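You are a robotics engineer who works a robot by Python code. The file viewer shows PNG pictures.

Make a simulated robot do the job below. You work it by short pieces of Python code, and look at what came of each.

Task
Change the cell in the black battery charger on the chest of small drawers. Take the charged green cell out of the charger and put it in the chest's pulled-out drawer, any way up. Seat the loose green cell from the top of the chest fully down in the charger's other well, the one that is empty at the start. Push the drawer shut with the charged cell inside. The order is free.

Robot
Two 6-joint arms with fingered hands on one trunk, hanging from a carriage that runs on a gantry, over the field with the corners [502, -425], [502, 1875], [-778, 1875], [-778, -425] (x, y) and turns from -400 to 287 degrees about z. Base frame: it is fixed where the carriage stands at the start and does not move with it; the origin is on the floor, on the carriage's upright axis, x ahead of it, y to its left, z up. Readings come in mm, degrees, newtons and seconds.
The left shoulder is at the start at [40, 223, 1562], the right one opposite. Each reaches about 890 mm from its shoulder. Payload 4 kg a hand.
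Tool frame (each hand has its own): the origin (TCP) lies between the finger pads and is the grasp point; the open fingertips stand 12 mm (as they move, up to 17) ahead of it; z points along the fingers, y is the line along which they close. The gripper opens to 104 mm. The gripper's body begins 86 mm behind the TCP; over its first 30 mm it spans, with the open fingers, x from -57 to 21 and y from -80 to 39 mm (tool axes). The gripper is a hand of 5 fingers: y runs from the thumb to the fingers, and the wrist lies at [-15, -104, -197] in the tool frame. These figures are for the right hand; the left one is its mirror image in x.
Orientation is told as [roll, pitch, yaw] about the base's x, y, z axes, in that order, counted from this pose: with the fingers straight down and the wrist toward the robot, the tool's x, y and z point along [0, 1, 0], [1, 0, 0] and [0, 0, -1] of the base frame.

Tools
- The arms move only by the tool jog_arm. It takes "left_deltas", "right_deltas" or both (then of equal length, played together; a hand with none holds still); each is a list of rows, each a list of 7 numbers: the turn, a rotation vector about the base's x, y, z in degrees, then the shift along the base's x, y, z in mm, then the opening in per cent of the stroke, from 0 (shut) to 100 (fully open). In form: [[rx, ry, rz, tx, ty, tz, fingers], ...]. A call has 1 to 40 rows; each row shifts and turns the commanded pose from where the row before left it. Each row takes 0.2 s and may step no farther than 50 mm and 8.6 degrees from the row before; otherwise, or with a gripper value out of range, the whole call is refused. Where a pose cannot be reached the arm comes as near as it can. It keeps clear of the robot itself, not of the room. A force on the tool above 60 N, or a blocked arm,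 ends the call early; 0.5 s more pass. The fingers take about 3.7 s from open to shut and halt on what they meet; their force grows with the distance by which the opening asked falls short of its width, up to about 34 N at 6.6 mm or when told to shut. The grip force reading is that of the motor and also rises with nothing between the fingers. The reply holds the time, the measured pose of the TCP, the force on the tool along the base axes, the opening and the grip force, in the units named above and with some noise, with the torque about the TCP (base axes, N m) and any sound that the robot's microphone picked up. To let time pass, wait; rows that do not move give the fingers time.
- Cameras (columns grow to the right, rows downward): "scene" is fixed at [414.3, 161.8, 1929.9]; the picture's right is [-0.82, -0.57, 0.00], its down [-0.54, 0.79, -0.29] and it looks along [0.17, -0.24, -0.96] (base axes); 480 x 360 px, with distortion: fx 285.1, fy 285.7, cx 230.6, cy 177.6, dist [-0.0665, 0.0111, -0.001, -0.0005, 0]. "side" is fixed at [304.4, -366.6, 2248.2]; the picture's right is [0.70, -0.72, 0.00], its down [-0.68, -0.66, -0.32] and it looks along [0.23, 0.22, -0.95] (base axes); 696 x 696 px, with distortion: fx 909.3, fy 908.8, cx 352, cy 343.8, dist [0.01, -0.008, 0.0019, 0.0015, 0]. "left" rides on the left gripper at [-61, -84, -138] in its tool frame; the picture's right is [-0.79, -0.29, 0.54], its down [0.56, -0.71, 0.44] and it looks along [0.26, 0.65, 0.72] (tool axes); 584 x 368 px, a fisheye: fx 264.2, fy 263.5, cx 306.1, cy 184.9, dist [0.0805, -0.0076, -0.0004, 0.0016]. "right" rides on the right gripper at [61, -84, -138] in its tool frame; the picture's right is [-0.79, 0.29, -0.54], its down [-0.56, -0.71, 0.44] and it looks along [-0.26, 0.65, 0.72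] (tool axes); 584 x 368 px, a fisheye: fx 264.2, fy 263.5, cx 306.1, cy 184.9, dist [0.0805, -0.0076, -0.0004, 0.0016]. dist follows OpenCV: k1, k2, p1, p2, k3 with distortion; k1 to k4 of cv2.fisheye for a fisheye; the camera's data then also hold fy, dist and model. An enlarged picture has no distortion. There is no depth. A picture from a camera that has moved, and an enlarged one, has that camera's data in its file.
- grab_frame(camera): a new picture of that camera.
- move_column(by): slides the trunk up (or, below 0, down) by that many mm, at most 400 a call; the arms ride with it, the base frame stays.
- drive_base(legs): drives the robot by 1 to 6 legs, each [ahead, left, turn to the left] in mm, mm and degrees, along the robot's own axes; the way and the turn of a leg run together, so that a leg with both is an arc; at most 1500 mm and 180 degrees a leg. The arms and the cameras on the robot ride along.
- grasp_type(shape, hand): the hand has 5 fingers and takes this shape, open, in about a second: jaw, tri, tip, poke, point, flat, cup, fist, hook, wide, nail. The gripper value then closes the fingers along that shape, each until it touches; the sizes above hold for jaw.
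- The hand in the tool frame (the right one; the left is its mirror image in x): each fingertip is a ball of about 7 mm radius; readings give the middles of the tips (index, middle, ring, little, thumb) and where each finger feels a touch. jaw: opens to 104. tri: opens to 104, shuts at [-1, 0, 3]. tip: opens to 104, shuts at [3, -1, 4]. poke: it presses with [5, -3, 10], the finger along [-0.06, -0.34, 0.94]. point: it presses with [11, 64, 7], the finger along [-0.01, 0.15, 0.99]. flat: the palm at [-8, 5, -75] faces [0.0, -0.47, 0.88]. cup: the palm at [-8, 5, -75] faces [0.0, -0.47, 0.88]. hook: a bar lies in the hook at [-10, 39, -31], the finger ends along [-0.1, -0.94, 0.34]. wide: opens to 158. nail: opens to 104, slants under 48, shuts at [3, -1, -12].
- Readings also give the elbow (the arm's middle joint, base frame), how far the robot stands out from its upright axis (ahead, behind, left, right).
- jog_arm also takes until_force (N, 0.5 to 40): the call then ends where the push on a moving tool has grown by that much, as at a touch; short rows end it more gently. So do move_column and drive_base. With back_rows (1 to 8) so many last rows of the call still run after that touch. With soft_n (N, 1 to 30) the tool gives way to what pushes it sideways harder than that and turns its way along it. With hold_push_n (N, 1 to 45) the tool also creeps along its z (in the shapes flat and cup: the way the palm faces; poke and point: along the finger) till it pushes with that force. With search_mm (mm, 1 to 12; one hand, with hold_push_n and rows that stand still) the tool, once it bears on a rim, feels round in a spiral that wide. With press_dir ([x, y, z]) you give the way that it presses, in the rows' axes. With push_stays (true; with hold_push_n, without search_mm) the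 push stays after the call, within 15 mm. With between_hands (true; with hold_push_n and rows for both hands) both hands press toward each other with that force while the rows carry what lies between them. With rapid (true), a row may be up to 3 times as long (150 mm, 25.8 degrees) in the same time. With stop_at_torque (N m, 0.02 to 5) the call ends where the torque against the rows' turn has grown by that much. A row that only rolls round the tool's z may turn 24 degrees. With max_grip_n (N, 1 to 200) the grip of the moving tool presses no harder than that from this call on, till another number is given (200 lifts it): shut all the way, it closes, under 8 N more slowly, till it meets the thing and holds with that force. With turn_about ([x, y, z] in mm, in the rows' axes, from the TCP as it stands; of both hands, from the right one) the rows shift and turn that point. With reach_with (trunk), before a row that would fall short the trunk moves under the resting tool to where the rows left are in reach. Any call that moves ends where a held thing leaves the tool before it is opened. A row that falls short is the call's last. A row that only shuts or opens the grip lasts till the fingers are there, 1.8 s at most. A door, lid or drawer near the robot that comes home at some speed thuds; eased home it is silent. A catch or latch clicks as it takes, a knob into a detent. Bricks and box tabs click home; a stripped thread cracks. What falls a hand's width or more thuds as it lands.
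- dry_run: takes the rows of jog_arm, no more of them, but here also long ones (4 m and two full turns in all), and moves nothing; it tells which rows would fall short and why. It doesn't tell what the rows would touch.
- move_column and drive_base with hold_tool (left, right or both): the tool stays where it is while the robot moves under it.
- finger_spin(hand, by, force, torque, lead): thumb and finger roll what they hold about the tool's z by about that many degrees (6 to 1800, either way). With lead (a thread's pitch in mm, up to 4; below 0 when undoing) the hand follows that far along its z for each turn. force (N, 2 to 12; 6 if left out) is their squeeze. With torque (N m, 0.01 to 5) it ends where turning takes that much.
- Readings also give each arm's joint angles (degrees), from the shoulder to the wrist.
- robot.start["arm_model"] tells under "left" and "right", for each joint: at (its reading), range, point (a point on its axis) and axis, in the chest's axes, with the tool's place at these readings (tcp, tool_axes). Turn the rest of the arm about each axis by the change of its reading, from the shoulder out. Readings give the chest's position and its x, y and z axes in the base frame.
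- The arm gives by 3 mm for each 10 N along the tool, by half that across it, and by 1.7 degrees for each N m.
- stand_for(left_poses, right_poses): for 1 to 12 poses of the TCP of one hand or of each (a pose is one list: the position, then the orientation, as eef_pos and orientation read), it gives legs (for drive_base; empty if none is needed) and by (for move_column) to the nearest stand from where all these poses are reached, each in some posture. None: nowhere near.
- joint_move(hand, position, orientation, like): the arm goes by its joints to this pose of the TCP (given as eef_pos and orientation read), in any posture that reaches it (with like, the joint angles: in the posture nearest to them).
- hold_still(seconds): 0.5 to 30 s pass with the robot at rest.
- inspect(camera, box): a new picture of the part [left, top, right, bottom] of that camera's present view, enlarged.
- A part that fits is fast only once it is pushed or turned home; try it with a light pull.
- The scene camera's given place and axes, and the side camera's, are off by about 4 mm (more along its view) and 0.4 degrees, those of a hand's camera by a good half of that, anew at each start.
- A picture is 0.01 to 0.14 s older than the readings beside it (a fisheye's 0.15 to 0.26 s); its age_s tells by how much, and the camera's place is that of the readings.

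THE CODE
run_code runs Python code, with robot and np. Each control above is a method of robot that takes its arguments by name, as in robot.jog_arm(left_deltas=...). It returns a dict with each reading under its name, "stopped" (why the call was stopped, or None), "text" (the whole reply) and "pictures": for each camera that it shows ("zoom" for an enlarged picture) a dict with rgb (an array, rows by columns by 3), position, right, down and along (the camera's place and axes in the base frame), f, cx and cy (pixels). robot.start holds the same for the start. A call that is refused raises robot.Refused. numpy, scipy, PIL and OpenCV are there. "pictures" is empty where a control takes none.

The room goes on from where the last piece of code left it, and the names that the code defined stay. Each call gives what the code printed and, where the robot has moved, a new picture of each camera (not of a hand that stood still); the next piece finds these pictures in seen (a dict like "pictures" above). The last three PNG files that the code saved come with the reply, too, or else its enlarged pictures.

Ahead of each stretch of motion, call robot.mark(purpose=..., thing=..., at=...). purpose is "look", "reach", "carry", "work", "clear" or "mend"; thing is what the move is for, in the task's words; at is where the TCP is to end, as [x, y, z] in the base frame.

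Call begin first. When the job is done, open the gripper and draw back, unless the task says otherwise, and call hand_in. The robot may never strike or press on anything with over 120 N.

Request:
begin()

```text
The code runs in /workdir/runs/start0.
time_s: 0.0
left_eef_pos: [591.7, 424.6, 1157.9]
left_orientation: [-0.1, -0.2, 0.1]
left_wrist_force: [-0.1, -0.5, -0.2]
left_ft_torque: [0.02, 0.0, 0.02]
left_grip_width: 103.6
left_finger_force: 0.0
left_shape: jaw
left_fingertips: [[-10.9, 58.2, 4.3], [9.8, 59.2, 3.8], [31.4, 59.2, 0.5], [54.8, 55.2, -17.9], [-0.8, -58.7, 2.0]]
left_joint angles: [22.3, 23.1, 0.0, 86.6, 23.5, -72.1, -1.3]
left_elbow: [188.2, 358.1, 1282.7]
right_eef_pos: [354.2, -393.6, 1157.4]
right_orientation: [0.0, 0.0, 0.0]
right_wrist_force: [0.1, -0.2, 0.3]
right_ft_torque: [0.0, -0.06, -0.04]
right_grip_width: 103.7
right_finger_force: 0.0
right_shape: jaw
right_fingertips: [[11.2, 58.1, 2.6], [-10.2, 58.8, 4.0], [-31.1, 59.5, 0.0], [-55.0, 54.7, -17.7], [0.1, -58.7, 2.0]]
right_joint angles: [-40.1, 64.1, 0.0, 131.1, 15.7, -47.8, 52.8]
right_elbow: [-32.9, -531.5, 1428.0]
trunk travel left (down, up): [-735.0, 65.0]
robot x, y, heading: [-1.1, -0.7, -0.0]
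stands out: [668.0, 111.0, 487.0, 614.0]
chest position: [-0.6, 0.7, 1561.1]
chest axes: [[1.0, 0.0, 0.0], [0.0, 1.0, 0.0], [0.0, 0.0, 1.0]]
at 0 s; pictures: scene, right, left, side
```

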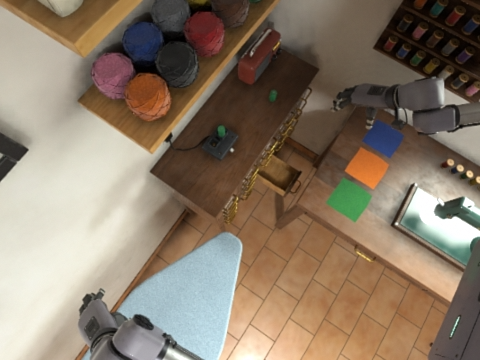

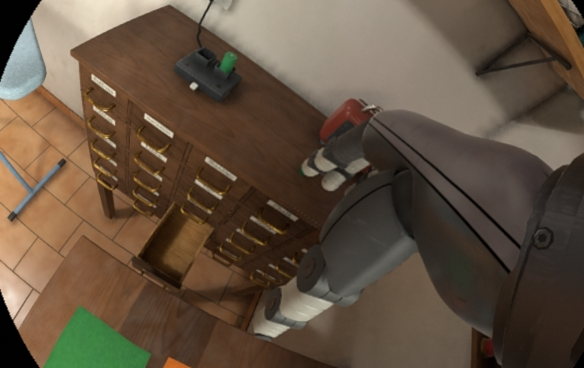

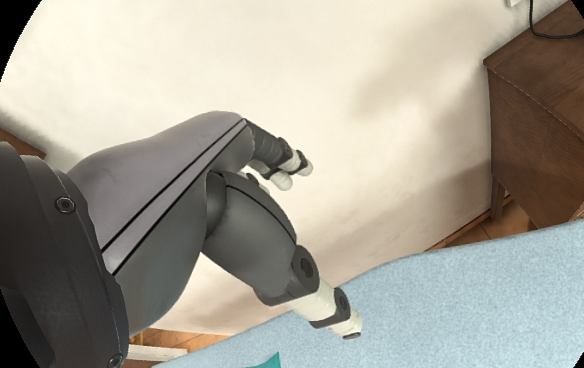

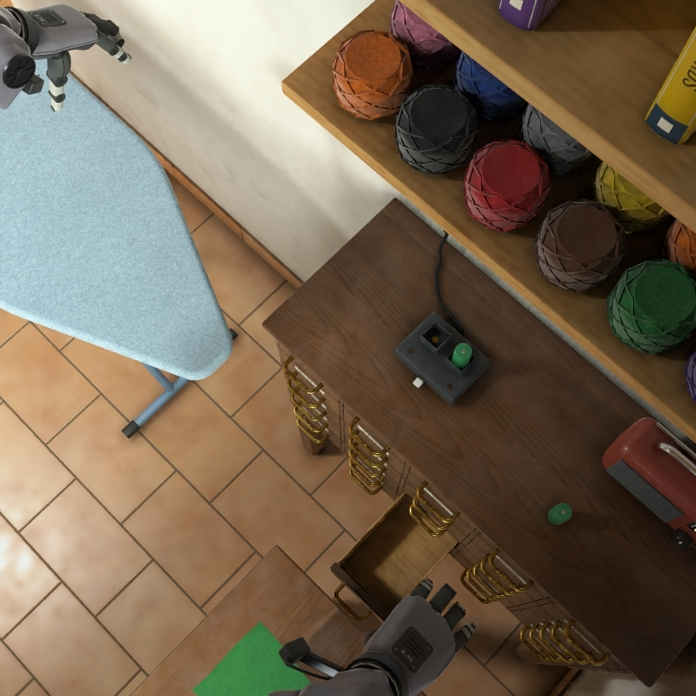

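```python
import numpy as np, cv2, json
from PIL import Image
print(robot.start.keys())
print(robot.start['arm_model'])
for k,p in robot.start['pictures'].items():
    print(k,{a:b for a,b in p.items() if a!='rgb'})
Z={}
def zoom(cam,box,name):
    r=robot.inspect(camera=cam,box=box)
    p=r['pictures']['zoom']; Z[name]=p
    Image.fromarray(p['rgb']).save(name+'.png')
    print(name,p['rgb'].shape,{a:b for a,b in p.items() if a!='rgb'})
    return p
zoom('side',[385,300,505,420],'s_ch')
zoom('side',[310,470,490,650],'s_dr')
zoom('right',[160,30,260,120],'r_ch')
```

```text
dict_keys(['stopped', 'text', 'time_s', 'left_eef_pos', 'left_orientation', 'left_wrist_force', 'left_ft_torque', 'left_grip_width', 'left_finger_force', 'left_shape', 'left_fingertips', 'left_joint angles', 'left_elbow', 'right_eef_pos', 'right_orientation', 'right_wrist_force', 'right_ft_torque', 'right_grip_width', 'right_finger_force', 'right_shape', 'right_fingertips', 'right_joint angles', 'right_elbow', 'trunk travel left (down, up)', 'robot x, y, heading', 'stands out', 'chest position', 'chest axes', 'pictures', 'arm_model'])
{'left': {'at': [22.33, 23.13, 0.0, 86.56, 23.54, -72.11, -1.35], 'range': [[-66.0, 170.0], [-23.0, 147.0], [0.0, 0.0], [2.0, 144.0], [-164.0, 164.0], [-115.0, 115.0], [-172.0, 172.0]], 'point': [[40.0, 152.4, 0.0], [40.0, 223.0, 0.0], [76.1, 263.5, -87.8], [188.2, 358.2, -281.2], [290.5, 372.4, -275.2], [487.6, 439.9, -207.2], [520.7, 439.8, -251.1]], 'axis': [[0.0, -1.0, 0.0], [0.925, 0.0, 0.38], [0.0, 0.0, 0.0], [0.1492, -0.9196, -0.3633], [-0.9443, -0.0236, -0.3282], [0.0197, -0.9997, 0.0151], [-0.6027, 0.0002, 0.7979]], 'slides': [False, False, False, False, False, False, False], 'tcp': [592.2, 424.8, -404.3], 'tool_axes': [[-0.0009, 1.0, -0.001], [1.0, 0.0009, 0.0011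], [0.0011, -0.001, -1.0]]}, 'right': {'at': [-40.15, 64.07, 0.0, 131.07, 15.67, -47.84, 52.84], 'range': [[-66.0, 170.0], [-23.0, 147.0], [0.0, 0.0], [2.0, 144.0], [-164.0, 164.0], [-115.0, 115.0], [-172.0, 172.0]], 'point': [[40.0, -152.3, 0.0], [40.0, -223.0, 0.0], [10.9, -315.8, -34.5], [-33.9, -532.5, -134.5], [50.2, -494.6, -181.3], [249.9, -408.3, -207.3], [283.0, -408.3, -251.2]], 'axis': [[0.0, -1.0, 0.0], [-0.7644, 0.0, 0.6447], [0.0, 0.0, 0.0], [0.5798, -0.4372, 0.6875], [0.7615, 0.5909, -0.2664], [0.6365, -0.6041, 0.4795], [0.6018, 0.0002, -0.7986]], 'slides': [False, False, False, False, False, False, False], 'tcp': [354.4, -393.2, -404.5], 'tool_axes': [[-0.0001, 1.0, 0.0002], [1.0, 0.0001, 0.0], [0.0, 0.0002, -1.0]]}}
scene {'position': array([ 414.3,  161.8, 1929.9]), 'right': array([-0.8233, -0.5675,  0.    ]), 'down': array([-0.5428,  0.7875, -0.2919]), 'along': array([ 0.1656, -0.2403, -0.9565]), 'f': 285.1, 'cx': 230.6, 'cy': 177.6, 'fy': 285.7, 'dist': array([-0.0665,  0.0111, -0.001 , -0.0005,  0.    ]), 'model': 'radial', 'age_s': 0.041}
right {'position': array([ 269.1, -332.5, 1296. ]), 'right': array([ 0.2889, -0.7888,  0.5425]), 'down': array([-0.7059, -0.5582, -0.4359]), 'along': array([ 0.6467, -0.257 , -0.7181]), 'f': 264.2, 'cx': 306.1, 'cy': 184.9, 'fy': 263.5, 'dist': array([ 0.0805, -0.0076, -0.0004,  0.0016]), 'model': 'fisheye', 'age_s': 0.241}
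left {'position': array([ 509.3,  365. , 1295.5]), 'right': array([-0.2865, -0.7906, -0.5412]), 'down': array([-0.7074,  0.5556, -0.437 ]), 'along': array([ 0.6462,  0.2576, -0.7184]), 'f': 264.2, 'cx': 306.1, 'cy': 184.9, 'fy': 263.5, 'dist': array([ 0.0805, -0.0076, -0.0004,  0.0016]), 'model': 'fisheye', 'age_s': 0.225}
side {'position': array([ 304.4, -366.6, 2248.2]), 'right': array([ 0.6965, -0.7175,  0.    ]), 'down': array([-0.6804, -0.6605, -0.3175]), 'along': array([ 0.2278,  0.2211, -0.9483]), 'f': 909.3, 'cx': 352.0, 'cy': 343.8, 'fy': 908.8, 'dist': array([ 0.01  , -0.008 ,  0.0019,  0.0015,  0.    ]), 'model': 'radial', 'age_s': 0.044}
s_ch (696, 696, 3) {'position': array([ 304.4, -366.6, 2248.2]), 'right': array([ 0.6965, -0.7175,  0.    ]), 'down': array([-0.6804, -0.6605, -0.3175]), 'along': array([ 0.2278,  0.2211, -0.9483]), 'f': 5272.7, 'cx': -190.9, 'cy': 254.3, 'age_s': 0.044}
s_dr (696, 696, 3) {'position': array([ 304.4, -366.6, 2248.2]), 'right': array([ 0.6965, -0.7175,  0.    ]), 'down': array([-0.6804, -0.6605, -0.3175]), 'along': array([ 0.2278,  0.2211, -0.9483]), 'f': 3519.9, 'cx': 162.8, 'cy': -487.1, 'age_s': 0.044}
r_ch (584, 584, 3) {'position': array([ 269.1, -332.5, 1296. ]), 'right': array([ 0.2889, -0.7888,  0.5425]), 'down': array([-0.7059, -0.5582, -0.4359]), 'along': array([ 0.6467, -0.257 , -0.7181]), 'f': 1195.6, 'cx': 797.4, 'cy': 866.2, 'age_s': 0.241}
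at 0 s; pictures: s_ch.png, s_dr.png, r_ch.png
```

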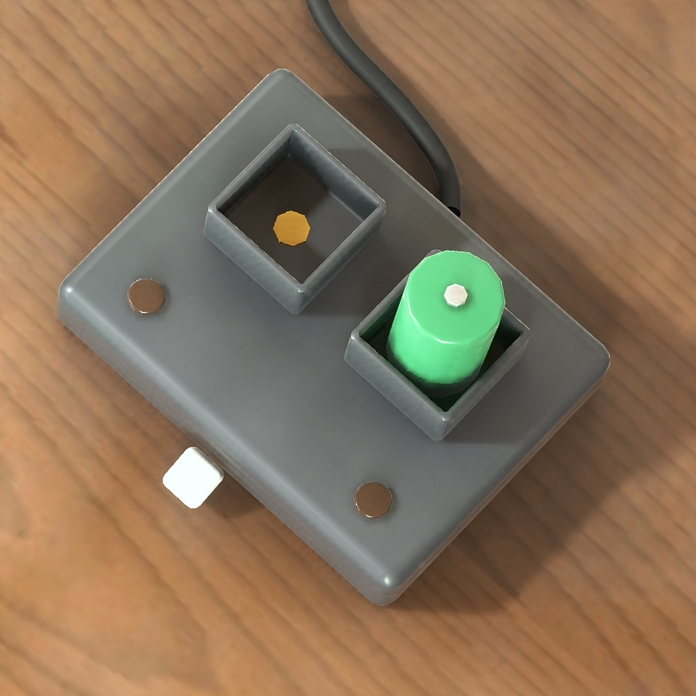

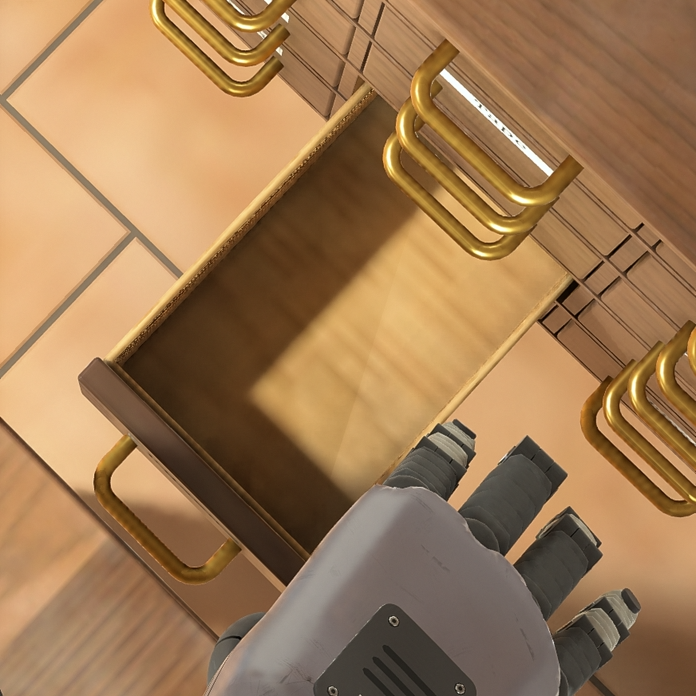

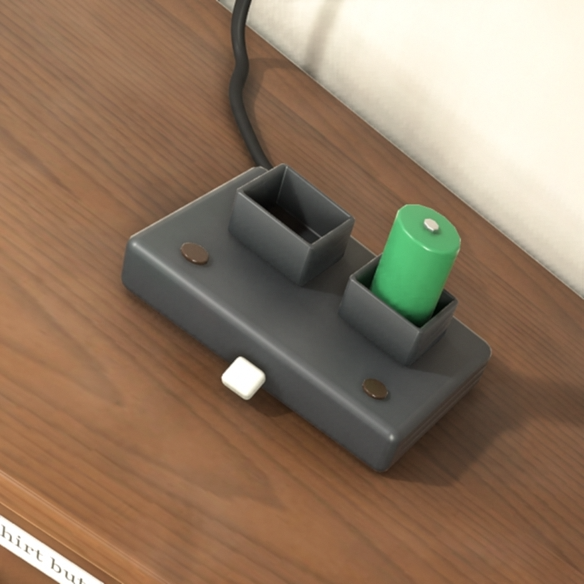

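```python
zoom('side',[500,455,620,575],'s_cell')
zoom('scene',[190,110,250,170],'c_ch')
zoom('scene',[243,66,303,126],'c_cell')
```

```text
s_cell (696, 696, 3) {'position': array([ 304.4, -366.6, 2248.2]), 'right': array([ 0.6965, -0.7175,  0.    ]), 'down': array([-0.6804, -0.6605, -0.3175]), 'along': array([ 0.2278,  0.2211, -0.9483]), 'f': 5283.5, 'cx': -856.9, 'cy': -644.0, 'age_s': 0.044}
c_ch (358, 480, 3) {'position': array([ 414.3,  161.8, 1929.9]), 'right': array([-0.8233, -0.5675,  0.    ]), 'down': array([-0.5428,  0.7875, -0.2919]), 'along': array([ 0.1656, -0.2403, -0.9565]), 'f': 1699.4, 'cx': 303.4, 'cy': 403.5, 'age_s': 0.041}
c_cell (358, 480, 3) {'position': array([ 414.3,  161.8, 1929.9]), 'right': array([-0.8233, -0.5675,  0.    ]), 'down': array([-0.5428,  0.7875, -0.2919]), 'along': array([ 0.1656, -0.2403, -0.9565]), 'f': 1666.9, 'cx': -11.1, 'cy': 659.7, 'age_s': 0.041}
at 0 s; pictures: s_cell.png, c_ch.png, c_cell.png
```

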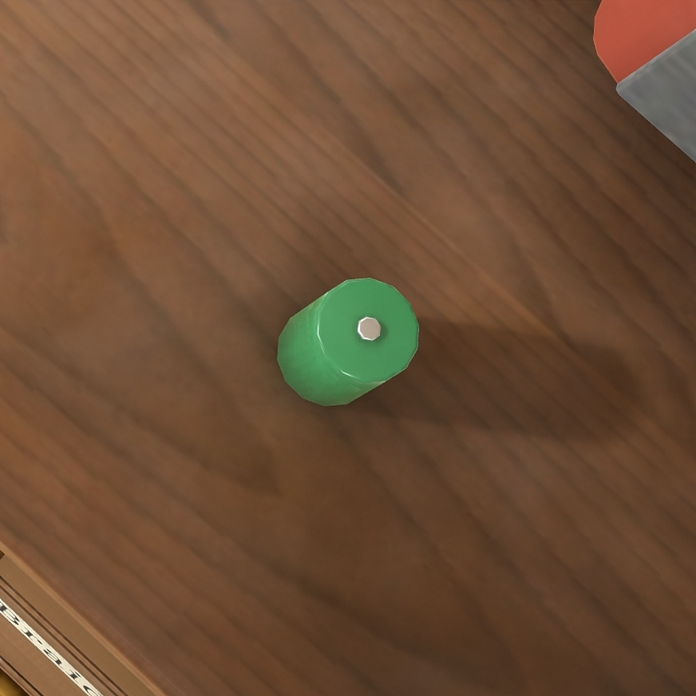

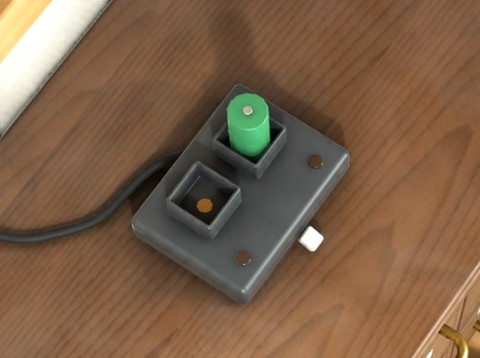

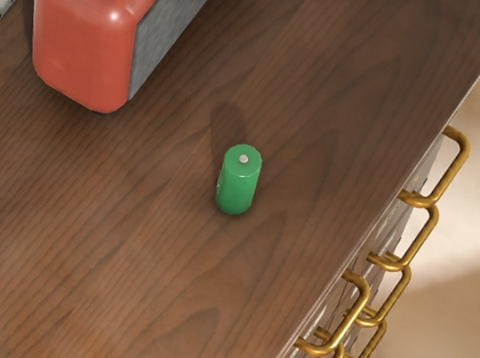

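```python
zoom('scene',[235,130,325,220],'c_dr')
zoom('right',[105,180,245,320],'r_dr')
zoom('scene',[130,20,370,260],'c_all')
```

```text
c_dr (358, 480, 3) {'position': array([ 414.3,  161.8, 1929.9]), 'right': array([-0.8233, -0.5675,  0.    ]), 'down': array([-0.5428,  0.7875, -0.2919]), 'along': array([ 0.1656, -0.2403, -0.9565]), 'f': 1126.2, 'cx': 42.9, 'cy': 189.3, 'age_s': 0.041}
r_dr (584, 584, 3) {'position': array([ 269.1, -332.5, 1296. ]), 'right': array([ 0.2889, -0.7888,  0.5425]), 'down': array([-0.7059, -0.5582, -0.4359]), 'along': array([ 0.6467, -0.257 , -0.7181]), 'f': 783.8, 'cx': 767.7, 'cy': 41.9, 'age_s': 0.241}
c_all (358, 480, 3) {'position': array([ 414.3,  161.8, 1929.9]), 'right': array([-0.8233, -0.5675,  0.    ]), 'down': array([-0.5428,  0.7875, -0.2919]), 'along': array([ 0.1656, -0.2403, -0.9565]), 'f': 413.8, 'cx': 210.1, 'cy': 236.1, 'age_s': 0.041}
at 0 s; pictures: c_dr.png, r_dr.png, c_all.png
```

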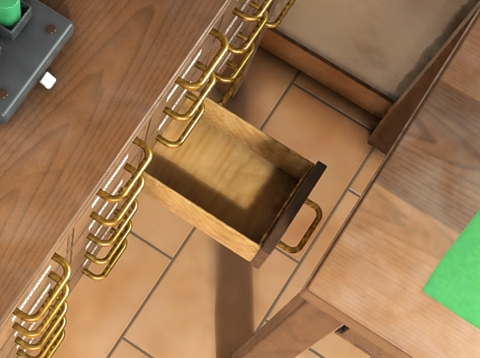

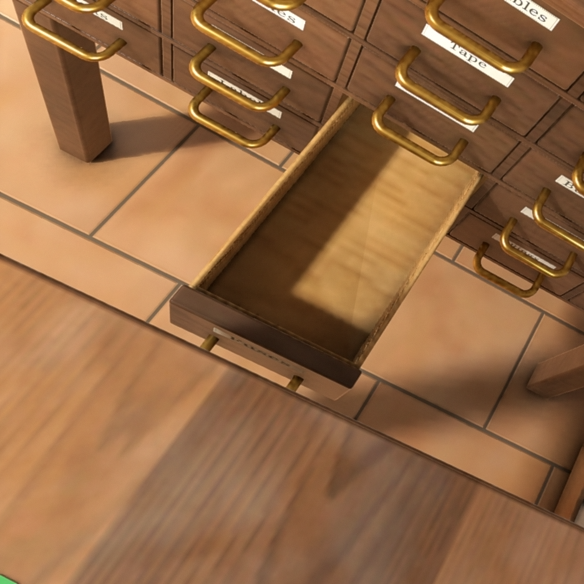

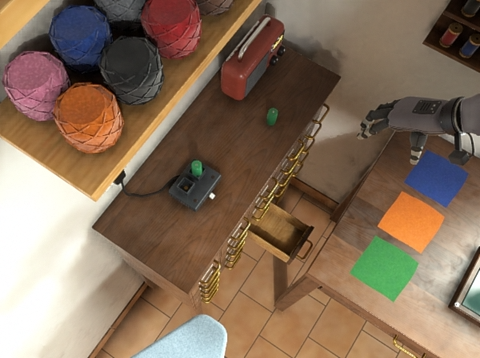

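```python
S=robot.start['pictures']
Z.update({'scene':S['scene'],'side':S['side'],'right':S['right'],'left':S['left']})
def camK(p): return np.array([[p['f'],0,p['cx']],[0,p.get('fy',p['f']),p['cy']],[0,0,1.]])
def camR(p): return np.array([p['right'],p['down'],p['along']],float)
def ray(p,uv):
    if isinstance(p,str): p=Z[p]
    K=camK(p); pt=np.array([[uv]],float)
    m=p.get('model')
    if m=='fisheye': n=cv2.fisheye.undistortPoints(pt,K,np.array(p['dist'],float))[0,0]
    elif m=='radial': n=cv2.undistortPoints(pt,K,np.array(p['dist'],float))[0,0]
    else: n=np.array([(uv[0]-p['cx'])/p['f'],(uv[1]-p['cy'])/p['f']])
    d=camR(p).T@np.array([n[0],n[1],1.]); return np.array(p['position'],float),d/np.linalg.norm(d)
def proj(p,X):
    if isinstance(p,str): p=Z[p]
    X=np.atleast_2d(np.array(X,float)); c=(X-p['position'])@camR(p).T
    K=camK(p); m=p.get('model')
    if m=='fisheye': return cv2.fisheye.projectPoints(c[:,None,:],np.zeros(3),np.zeros(3),K,np.array(p['dist'],float))[0][:,0]
    if m=='radial': return cv2.projectPoints(c[:,None,:],np.zeros(3),np.zeros(3),K,np.array(p['dist'],float))[0][:,0]
    return np.c_[c[:,0]/c[:,2]*p['f']+p['cx'],c[:,1]/c[:,2]*p['f']+p['cy']]
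def tri(obs,name=None):
    A=np.zeros((3,3));b=np.zeros(3);rs=[ray(k,v) for k,v in obs.items()]
    for o,d in rs:
        M=np.eye(3)-np.outer(d,d);A+=M;b+=M@o
    X=np.linalg.solve(A,b)
    res=[round(float(np.linalg.norm(np.cross(X-o,d))),1) for o,d in rs]
    if name: print(name,X.round(1),res)
    return X
def onz(p,uv,z):
    o,d=ray(p,uv); return o+d*(z-o[2])/d[2]
OBS={
'nub':{'s_ch':(455.5,295),'r_ch':(431.5,225),'c_ch':(247.5,110.5)},
'led1':{'s_ch':(146,295),'r_ch':(194.5,253),'c_ch':(243.5,258)},
'led2':{'s_ch':(373.5,499),'r_ch':(375.5,388.5),'c_ch':(315.5,161)},
'white':{'s_ch':(193,477),'r_ch':(243.5,376),'c_ch':(311,238.5)},
'e_bl':{'s_ch':(295,126),'r_ch':(285,164),'c_ch':(166,201)},
'e_fl':{'s_ch':(208,208),'r_ch':(234,191),'c_ch':(210,227)},
'e_fr':{'s_ch':(302,290),'r_ch':(310,247),'c_ch':(241,188)},
'e_br':{'s_ch':(385,205),'r_ch':(354,220),'c_ch':(197,161)},
'f_fl':{'s_ch':(350,336),'r_ch':(350,277),'c_ch':(256,166)},
'f_fr':{'s_ch':(446,417),'r_ch':(419,330),'c_ch':(287,126)},
'f_br':{'s_ch':(529,330),'r_ch':(457,301)},
'contact':{'s_ch':(291.5,228),'c_ch':(204.5,205.5)},
'nub2':{'s_cell':(369,328),'c_cell':(243.5,158.5)},
'top_fl':{'side':(263,324),'right':(71,51),'scene':(150,171)},
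'top_bl':{'side':(396,198),'right':(169,5),'left':(564,0)},
'top_fr':{'side':(657,686),'scene':(319,69)},
'dr_front_l':{'s_dr':(80,378),'r_dr':(170,301),'c_dr':(260,268)},
'dr_front_l_in':{'s_dr':(98,358),'r_dr':(183,285),'c_dr':(252,262)},
'dr_front_r':{'r_dr':(351,389),'c_dr':(327,166)},
'dr_front_r_in':{'r_dr':(361,371),'c_dr':(319,161)},
'dr_back_l':{'s_dr':(366,86),'r_dr':(350,100)},
'dr_back_r':{'s_dr':(572,278),'r_dr':(481,175)},
'table_corner':{'side':(277,546),'right':(83,235),'scene':(297,205)},
'shelf_corner':{'side':(283,82),'scene':(79,99)},
'shelf_corner2':{'side':(283,82),'scene':(152,151)},
}
P={k:tri(v,k) for k,v in OBS.items()}
```

```text
nub [ 708.  -201.4  995.9] [3.8, 4.0, 4.9]
led1 [ 667.7 -137.3  946.3] [4.2, 3.9, 4.5]
led2 [ 668.  -216.5  946.7] [4.1, 4.2, 4.8]
white [ 643.9 -177.   932. ] [3.9, 3.9, 4.4]
e_bl [ 724.2 -136.1  963.1] [3.4, 3.6, 4.4]
e_fl [ 691.1 -135.9  964.1] [4.2, 4.8, 5.5]
e_fr [ 691.  -168.1  964.8] [4.2, 4.4, 5.0]
e_br [ 724.  -168.   963.3] [4.1, 4.2, 5.1]
f_fl [ 691.2 -185.4  964.9] [3.9, 4.2, 5.1]
f_fr [ 690.9 -217.5  966.1] [4.4, 5.0, 5.7]
f_br [ 729.9 -213.   954. ] [0.8, 0.8]
contact [ 704.2 -151.3  964.1] [0.2, 0.2]
nub2 [ 635.1 -450.4  986.7] [0.4, 0.4]
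top_fl [635.2  66.4 958.3] [90.6, 97.2, 184.1]
top_bl [ 761.2   -3.6 1025.8] [52.9, 46.1, 30.3]
top_fr [ 554.3 -693.5  932.5] [3.3, 3.3]
dr_front_l [ 374.5 -243.6  589.2] [1.5, 1.5, 3.0]
dr_front_l_in [ 386.5 -243.6  592. ] [1.5, 1.4, 2.9]
dr_front_r [ 370.3 -380.2  638.3] [2.4, 2.4]
dr_front_r_in [ 381.8 -378.9  641.6] [2.1, 2.1]
dr_back_l [ 563.8 -249.2  599.8] [1.6, 1.6]
dr_back_r [ 564.9 -376.5  600.6] [0.4, 0.4]
table_corner [ 328.6 -177.6  809.3] [3.0, 1.9, 4.8]
shelf_corner [ 676.6   69.9 1537.9] [67.9, 67.9]
shelf_corner2 [ 655.8   77.6 1430.6] [2.4, 2.4]
at 0 s; pictures: none, as the robot has not moved
```

```python
from scipy.spatial.transform import Rotation as Rot
R0=np.array([[0,1,0],[1,0,0],[0,0,-1.]]).T
def toolR(o): return Rot.from_euler('xyz',o,degrees=True).as_matrix()@R0
def tips(r,h='right'):
    return np.array(r[h+'_eef_pos'])+np.array(r[h+'_fingertips'])@toolR(r[h+'_orientation']).T
def mark(name,pts,out=None,scale=1,rad=None):
    p=Z[name]; im=p['rgb'].copy()
    if scale!=1: im=cv2.resize(im,None,fx=scale,fy=scale,interpolation=cv2.INTER_CUBIC)
    for X,uv in zip(np.atleast_2d(pts),proj(p,pts)):
        c=tuple(int(round((v+.5)*scale-.5)) for v in uv)
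        cv2.drawMarker(im,c,(255,0,0),cv2.MARKER_CROSS,8,1)
        if rad: cv2.circle(im,c,int(rad*scale*p['f']/((X-p['position'])@p['along'])),(255,0,0),1)
    Image.fromarray(im).save(out or name+'_m.png')
TR=tips(robot.start);TL=tips(robot.start,'left')
print(TR,TL)
for k in ['nub','led1','led2','white']:
    ks=list(OBS[k])
    for a in range(3):
        tri({q:OBS[k][q] for q in ks if q!=ks[a]},k+' w/o '+ks[a])
zoom('side',[25,0,145,120],'s_lh'); zoom('side',[370,570,490,690],'s_rh'); zoom('scene',[320,80,400,140],'c_rh')
mark('s_lh',TL,rad=7);mark('s_rh',TR,rad=7);mark('c_rh',TR,scale=2,rad=7)
```

```text
[[ 412.3 -382.4 1154.8]
 [ 413.  -403.8 1153.4]
 [ 413.7 -424.7 1157.4]
 [ 408.9 -448.6 1175.1]
 [ 295.5 -393.5 1155.4]] [[ 649.93353728  413.79413188 1153.82221262]
 [ 650.89578069  434.49668397 1154.28957139]
 [ 650.84668408  456.10235788 1157.55184739]
 [ 646.74173264  479.52730747 1175.89690423]
 [ 533.00882579  423.69407381 1155.69651025]]
nub w/o s_ch [ 706.9 -203.3  995.3] [3.9, 3.9]
nub w/o r_ch [ 704.4 -200.2 1012.3] [0.2, 0.2]
nub w/o c_ch [ 712.7 -197.5  988. ] [0.6, 0.6]
led1 w/o s_ch [ 666.3 -139.4  945.9] [3.5, 3.5]
led1 w/o r_ch [ 664.8 -136.7  963.6] [0.4, 0.4]
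led1 w/o c_ch [ 673.  -132.2  936.4] [0.4, 0.4]
led2 w/o s_ch [ 666.7 -218.4  946.1] [3.9, 3.9]
led2 w/o r_ch [ 665.2 -215.   963.7] [0.4, 0.4]
led2 w/o c_ch [ 673.4 -212.4  936.3] [0.6, 0.6]
white w/o s_ch [ 642.5 -178.8  931.6] [3.6, 3.6]
white w/o r_ch [ 641.7 -176.   948. ] [0.4, 0.4]
white w/o c_ch [ 649.1 -172.4  921.4] [0.3, 0.3]
s_lh (696, 696, 3) {'position': array([ 304.4, -366.6, 2248.2]), 'right': array([ 0.6965, -0.7175,  0.    ]), 'down': array([-0.6804, -0.6605, -0.3175]), 'along': array([ 0.2278,  0.2211, -0.9483]), 'f': 5258.4, 'cx': 1894.1, 'cy': 1992.7, 'age_s': 0.044}
s_rh (696, 696, 3) {'position': array([ 304.4, -366.6, 2248.2]), 'right': array([ 0.6965, -0.7175,  0.    ]), 'down': array([-0.6804, -0.6605, -0.3175]), 'along': array([ 0.2278,  0.2211, -0.9483]), 'f': 5283.5, 'cx': -103.4, 'cy': -1310.6, 'age_s': 0.044}
c_rh (358, 480, 3) {'position': array([ 414.3,  161.8, 1929.9]), 'right': array([-0.8233, -0.5675,  0.    ]), 'down': array([-0.5428,  0.7875, -0.2919]), 'along': array([ 0.1656, -0.2403, -0.9565]), 'f': 1616.1, 'cx': -510.8, 'cy': 570.3, 'age_s': 0.041}
at 0 s; pictures: s_lh_m.png, s_rh_m.png, c_rh_m.png
```

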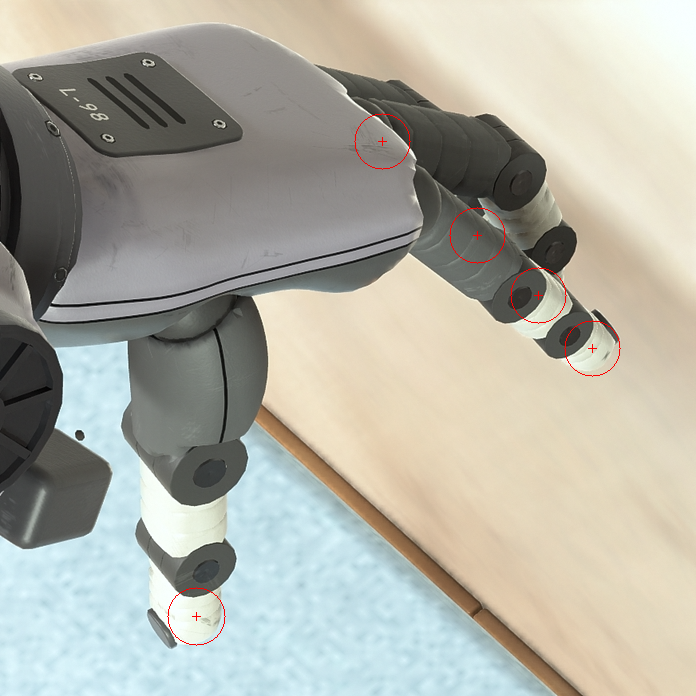

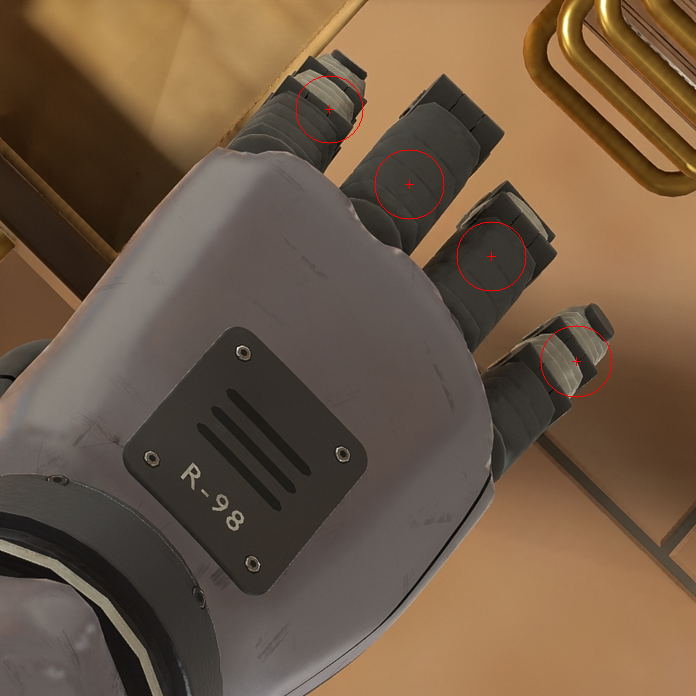

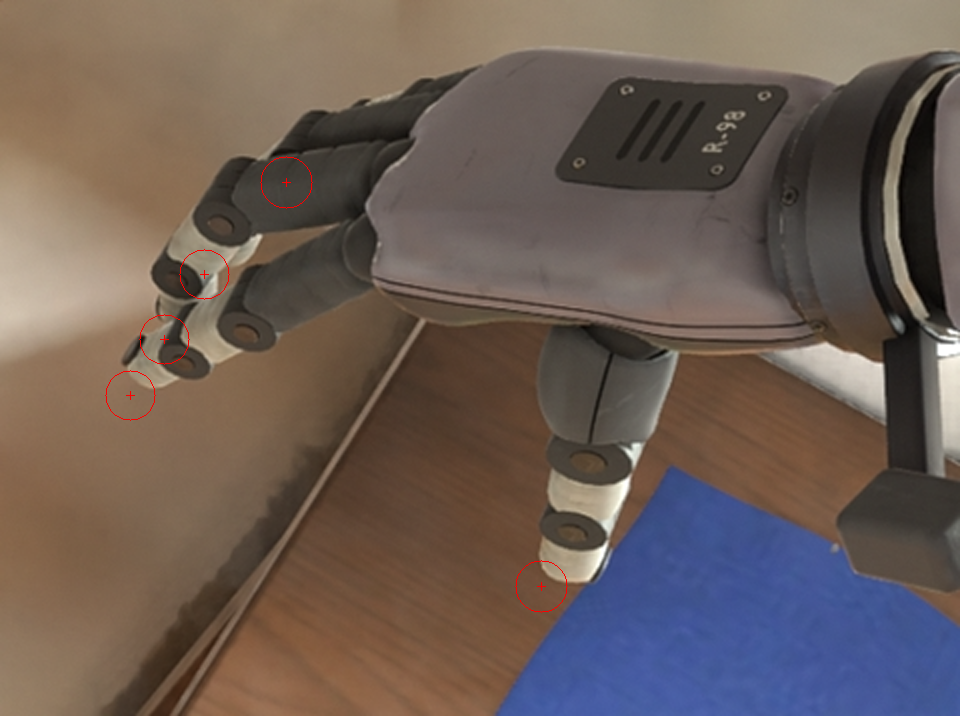

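```python
zoom('scene',[65,275,165,350],'c_lh'); zoom('right',[280,125,380,205],'r_f'); zoom('right',[230,275,320,355],'r_t')
mark('c_lh',TL,scale=2,rad=7);mark('r_f',TR,rad=7);mark('r_t',TR,rad=7)
```

```text
c_lh (358, 480, 3) {'position': array([ 414.3,  161.8, 1929.9]), 'right': array([-0.8233, -0.5675,  0.    ]), 'down': array([-0.5428,  0.7875, -0.2919]), 'along': array([ 0.1656, -0.2403, -0.9565]), 'f': 1245.1, 'cx': 763.3, 'cy': -429.9, 'age_s': 0.041}
r_f (584, 584, 3) {'position': array([ 269.1, -332.5, 1296. ]), 'right': array([ 0.2889, -0.7888,  0.5425]), 'down': array([-0.7059, -0.5582, -0.4359]), 'along': array([ 0.6467, -0.257 , -0.7181]), 'f': 1499.4, 'cx': 150.3, 'cy': 409.7, 'age_s': 0.241}
r_t (584, 584, 3) {'position': array([ 269.1, -332.5, 1296. ]), 'right': array([ 0.2889, -0.7888,  0.5425]), 'down': array([-0.7059, -0.5582, -0.4359]), 'along': array([ 0.6467, -0.257 , -0.7181]), 'f': 1495.9, 'cx': 495.4, 'cy': -527.0, 'age_s': 0.241}
at 0 s; pictures: c_lh_m.png, r_f_m.png, r_t_m.png
```

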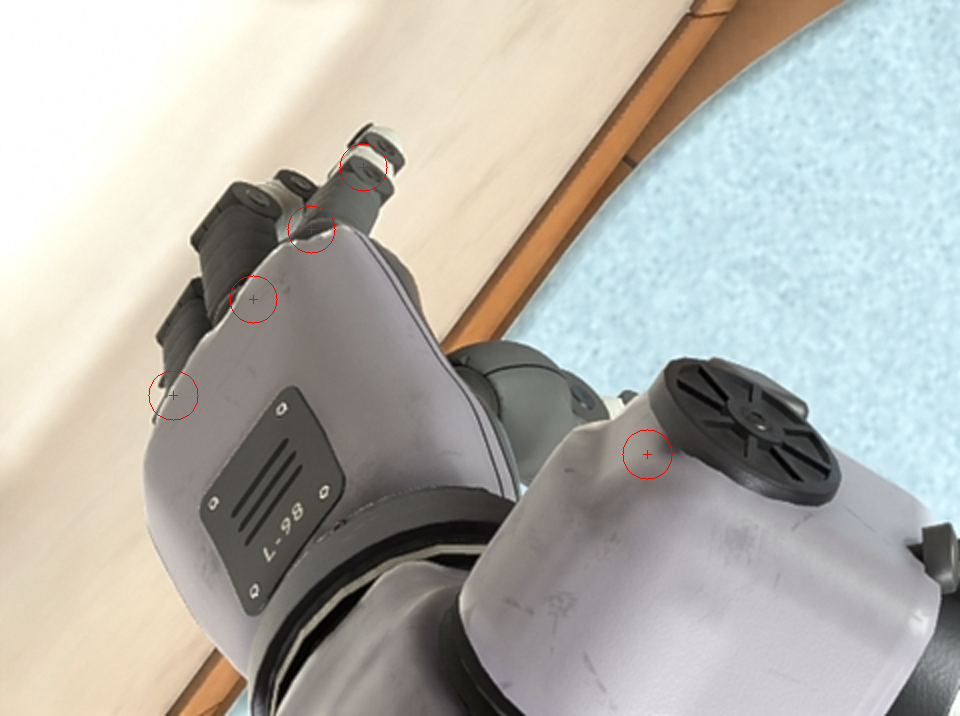

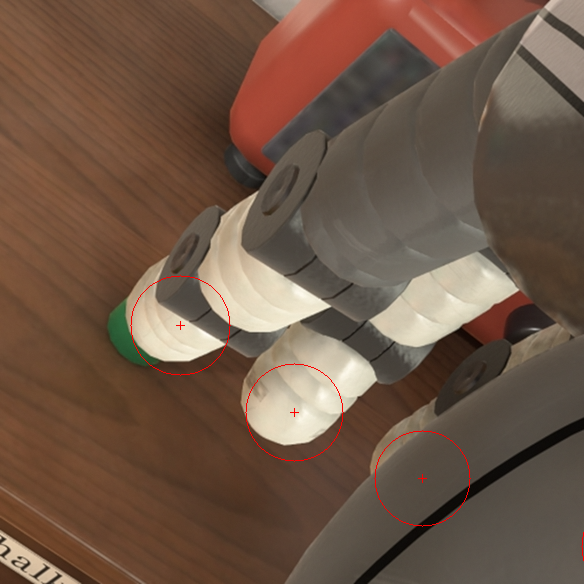

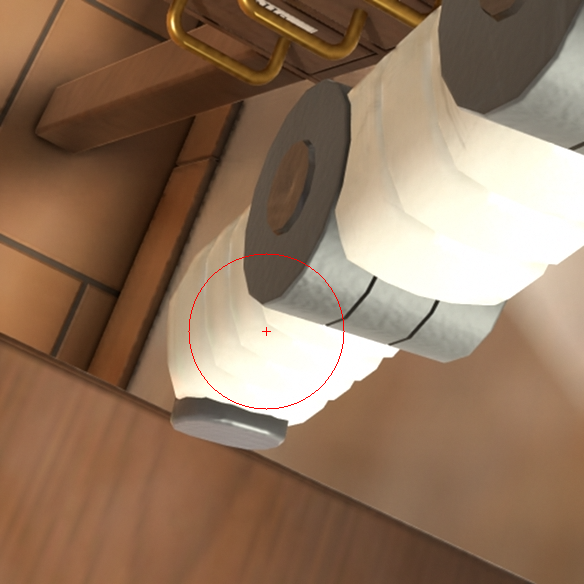

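```python
for k,s in [('scene',3),('right',2.5),('left',2)]:
    im=cv2.resize(Z[k]['rgb'],None,fx=s,fy=s,interpolation=cv2.INTER_CUBIC)
    im=(255*(im/255.)**0.7).astype(np.uint8)
    Image.fromarray(im).save(k+'_big.png')
```

```text
at 0 s; pictures: scene_big.png, right_big.png, left_big.png
```

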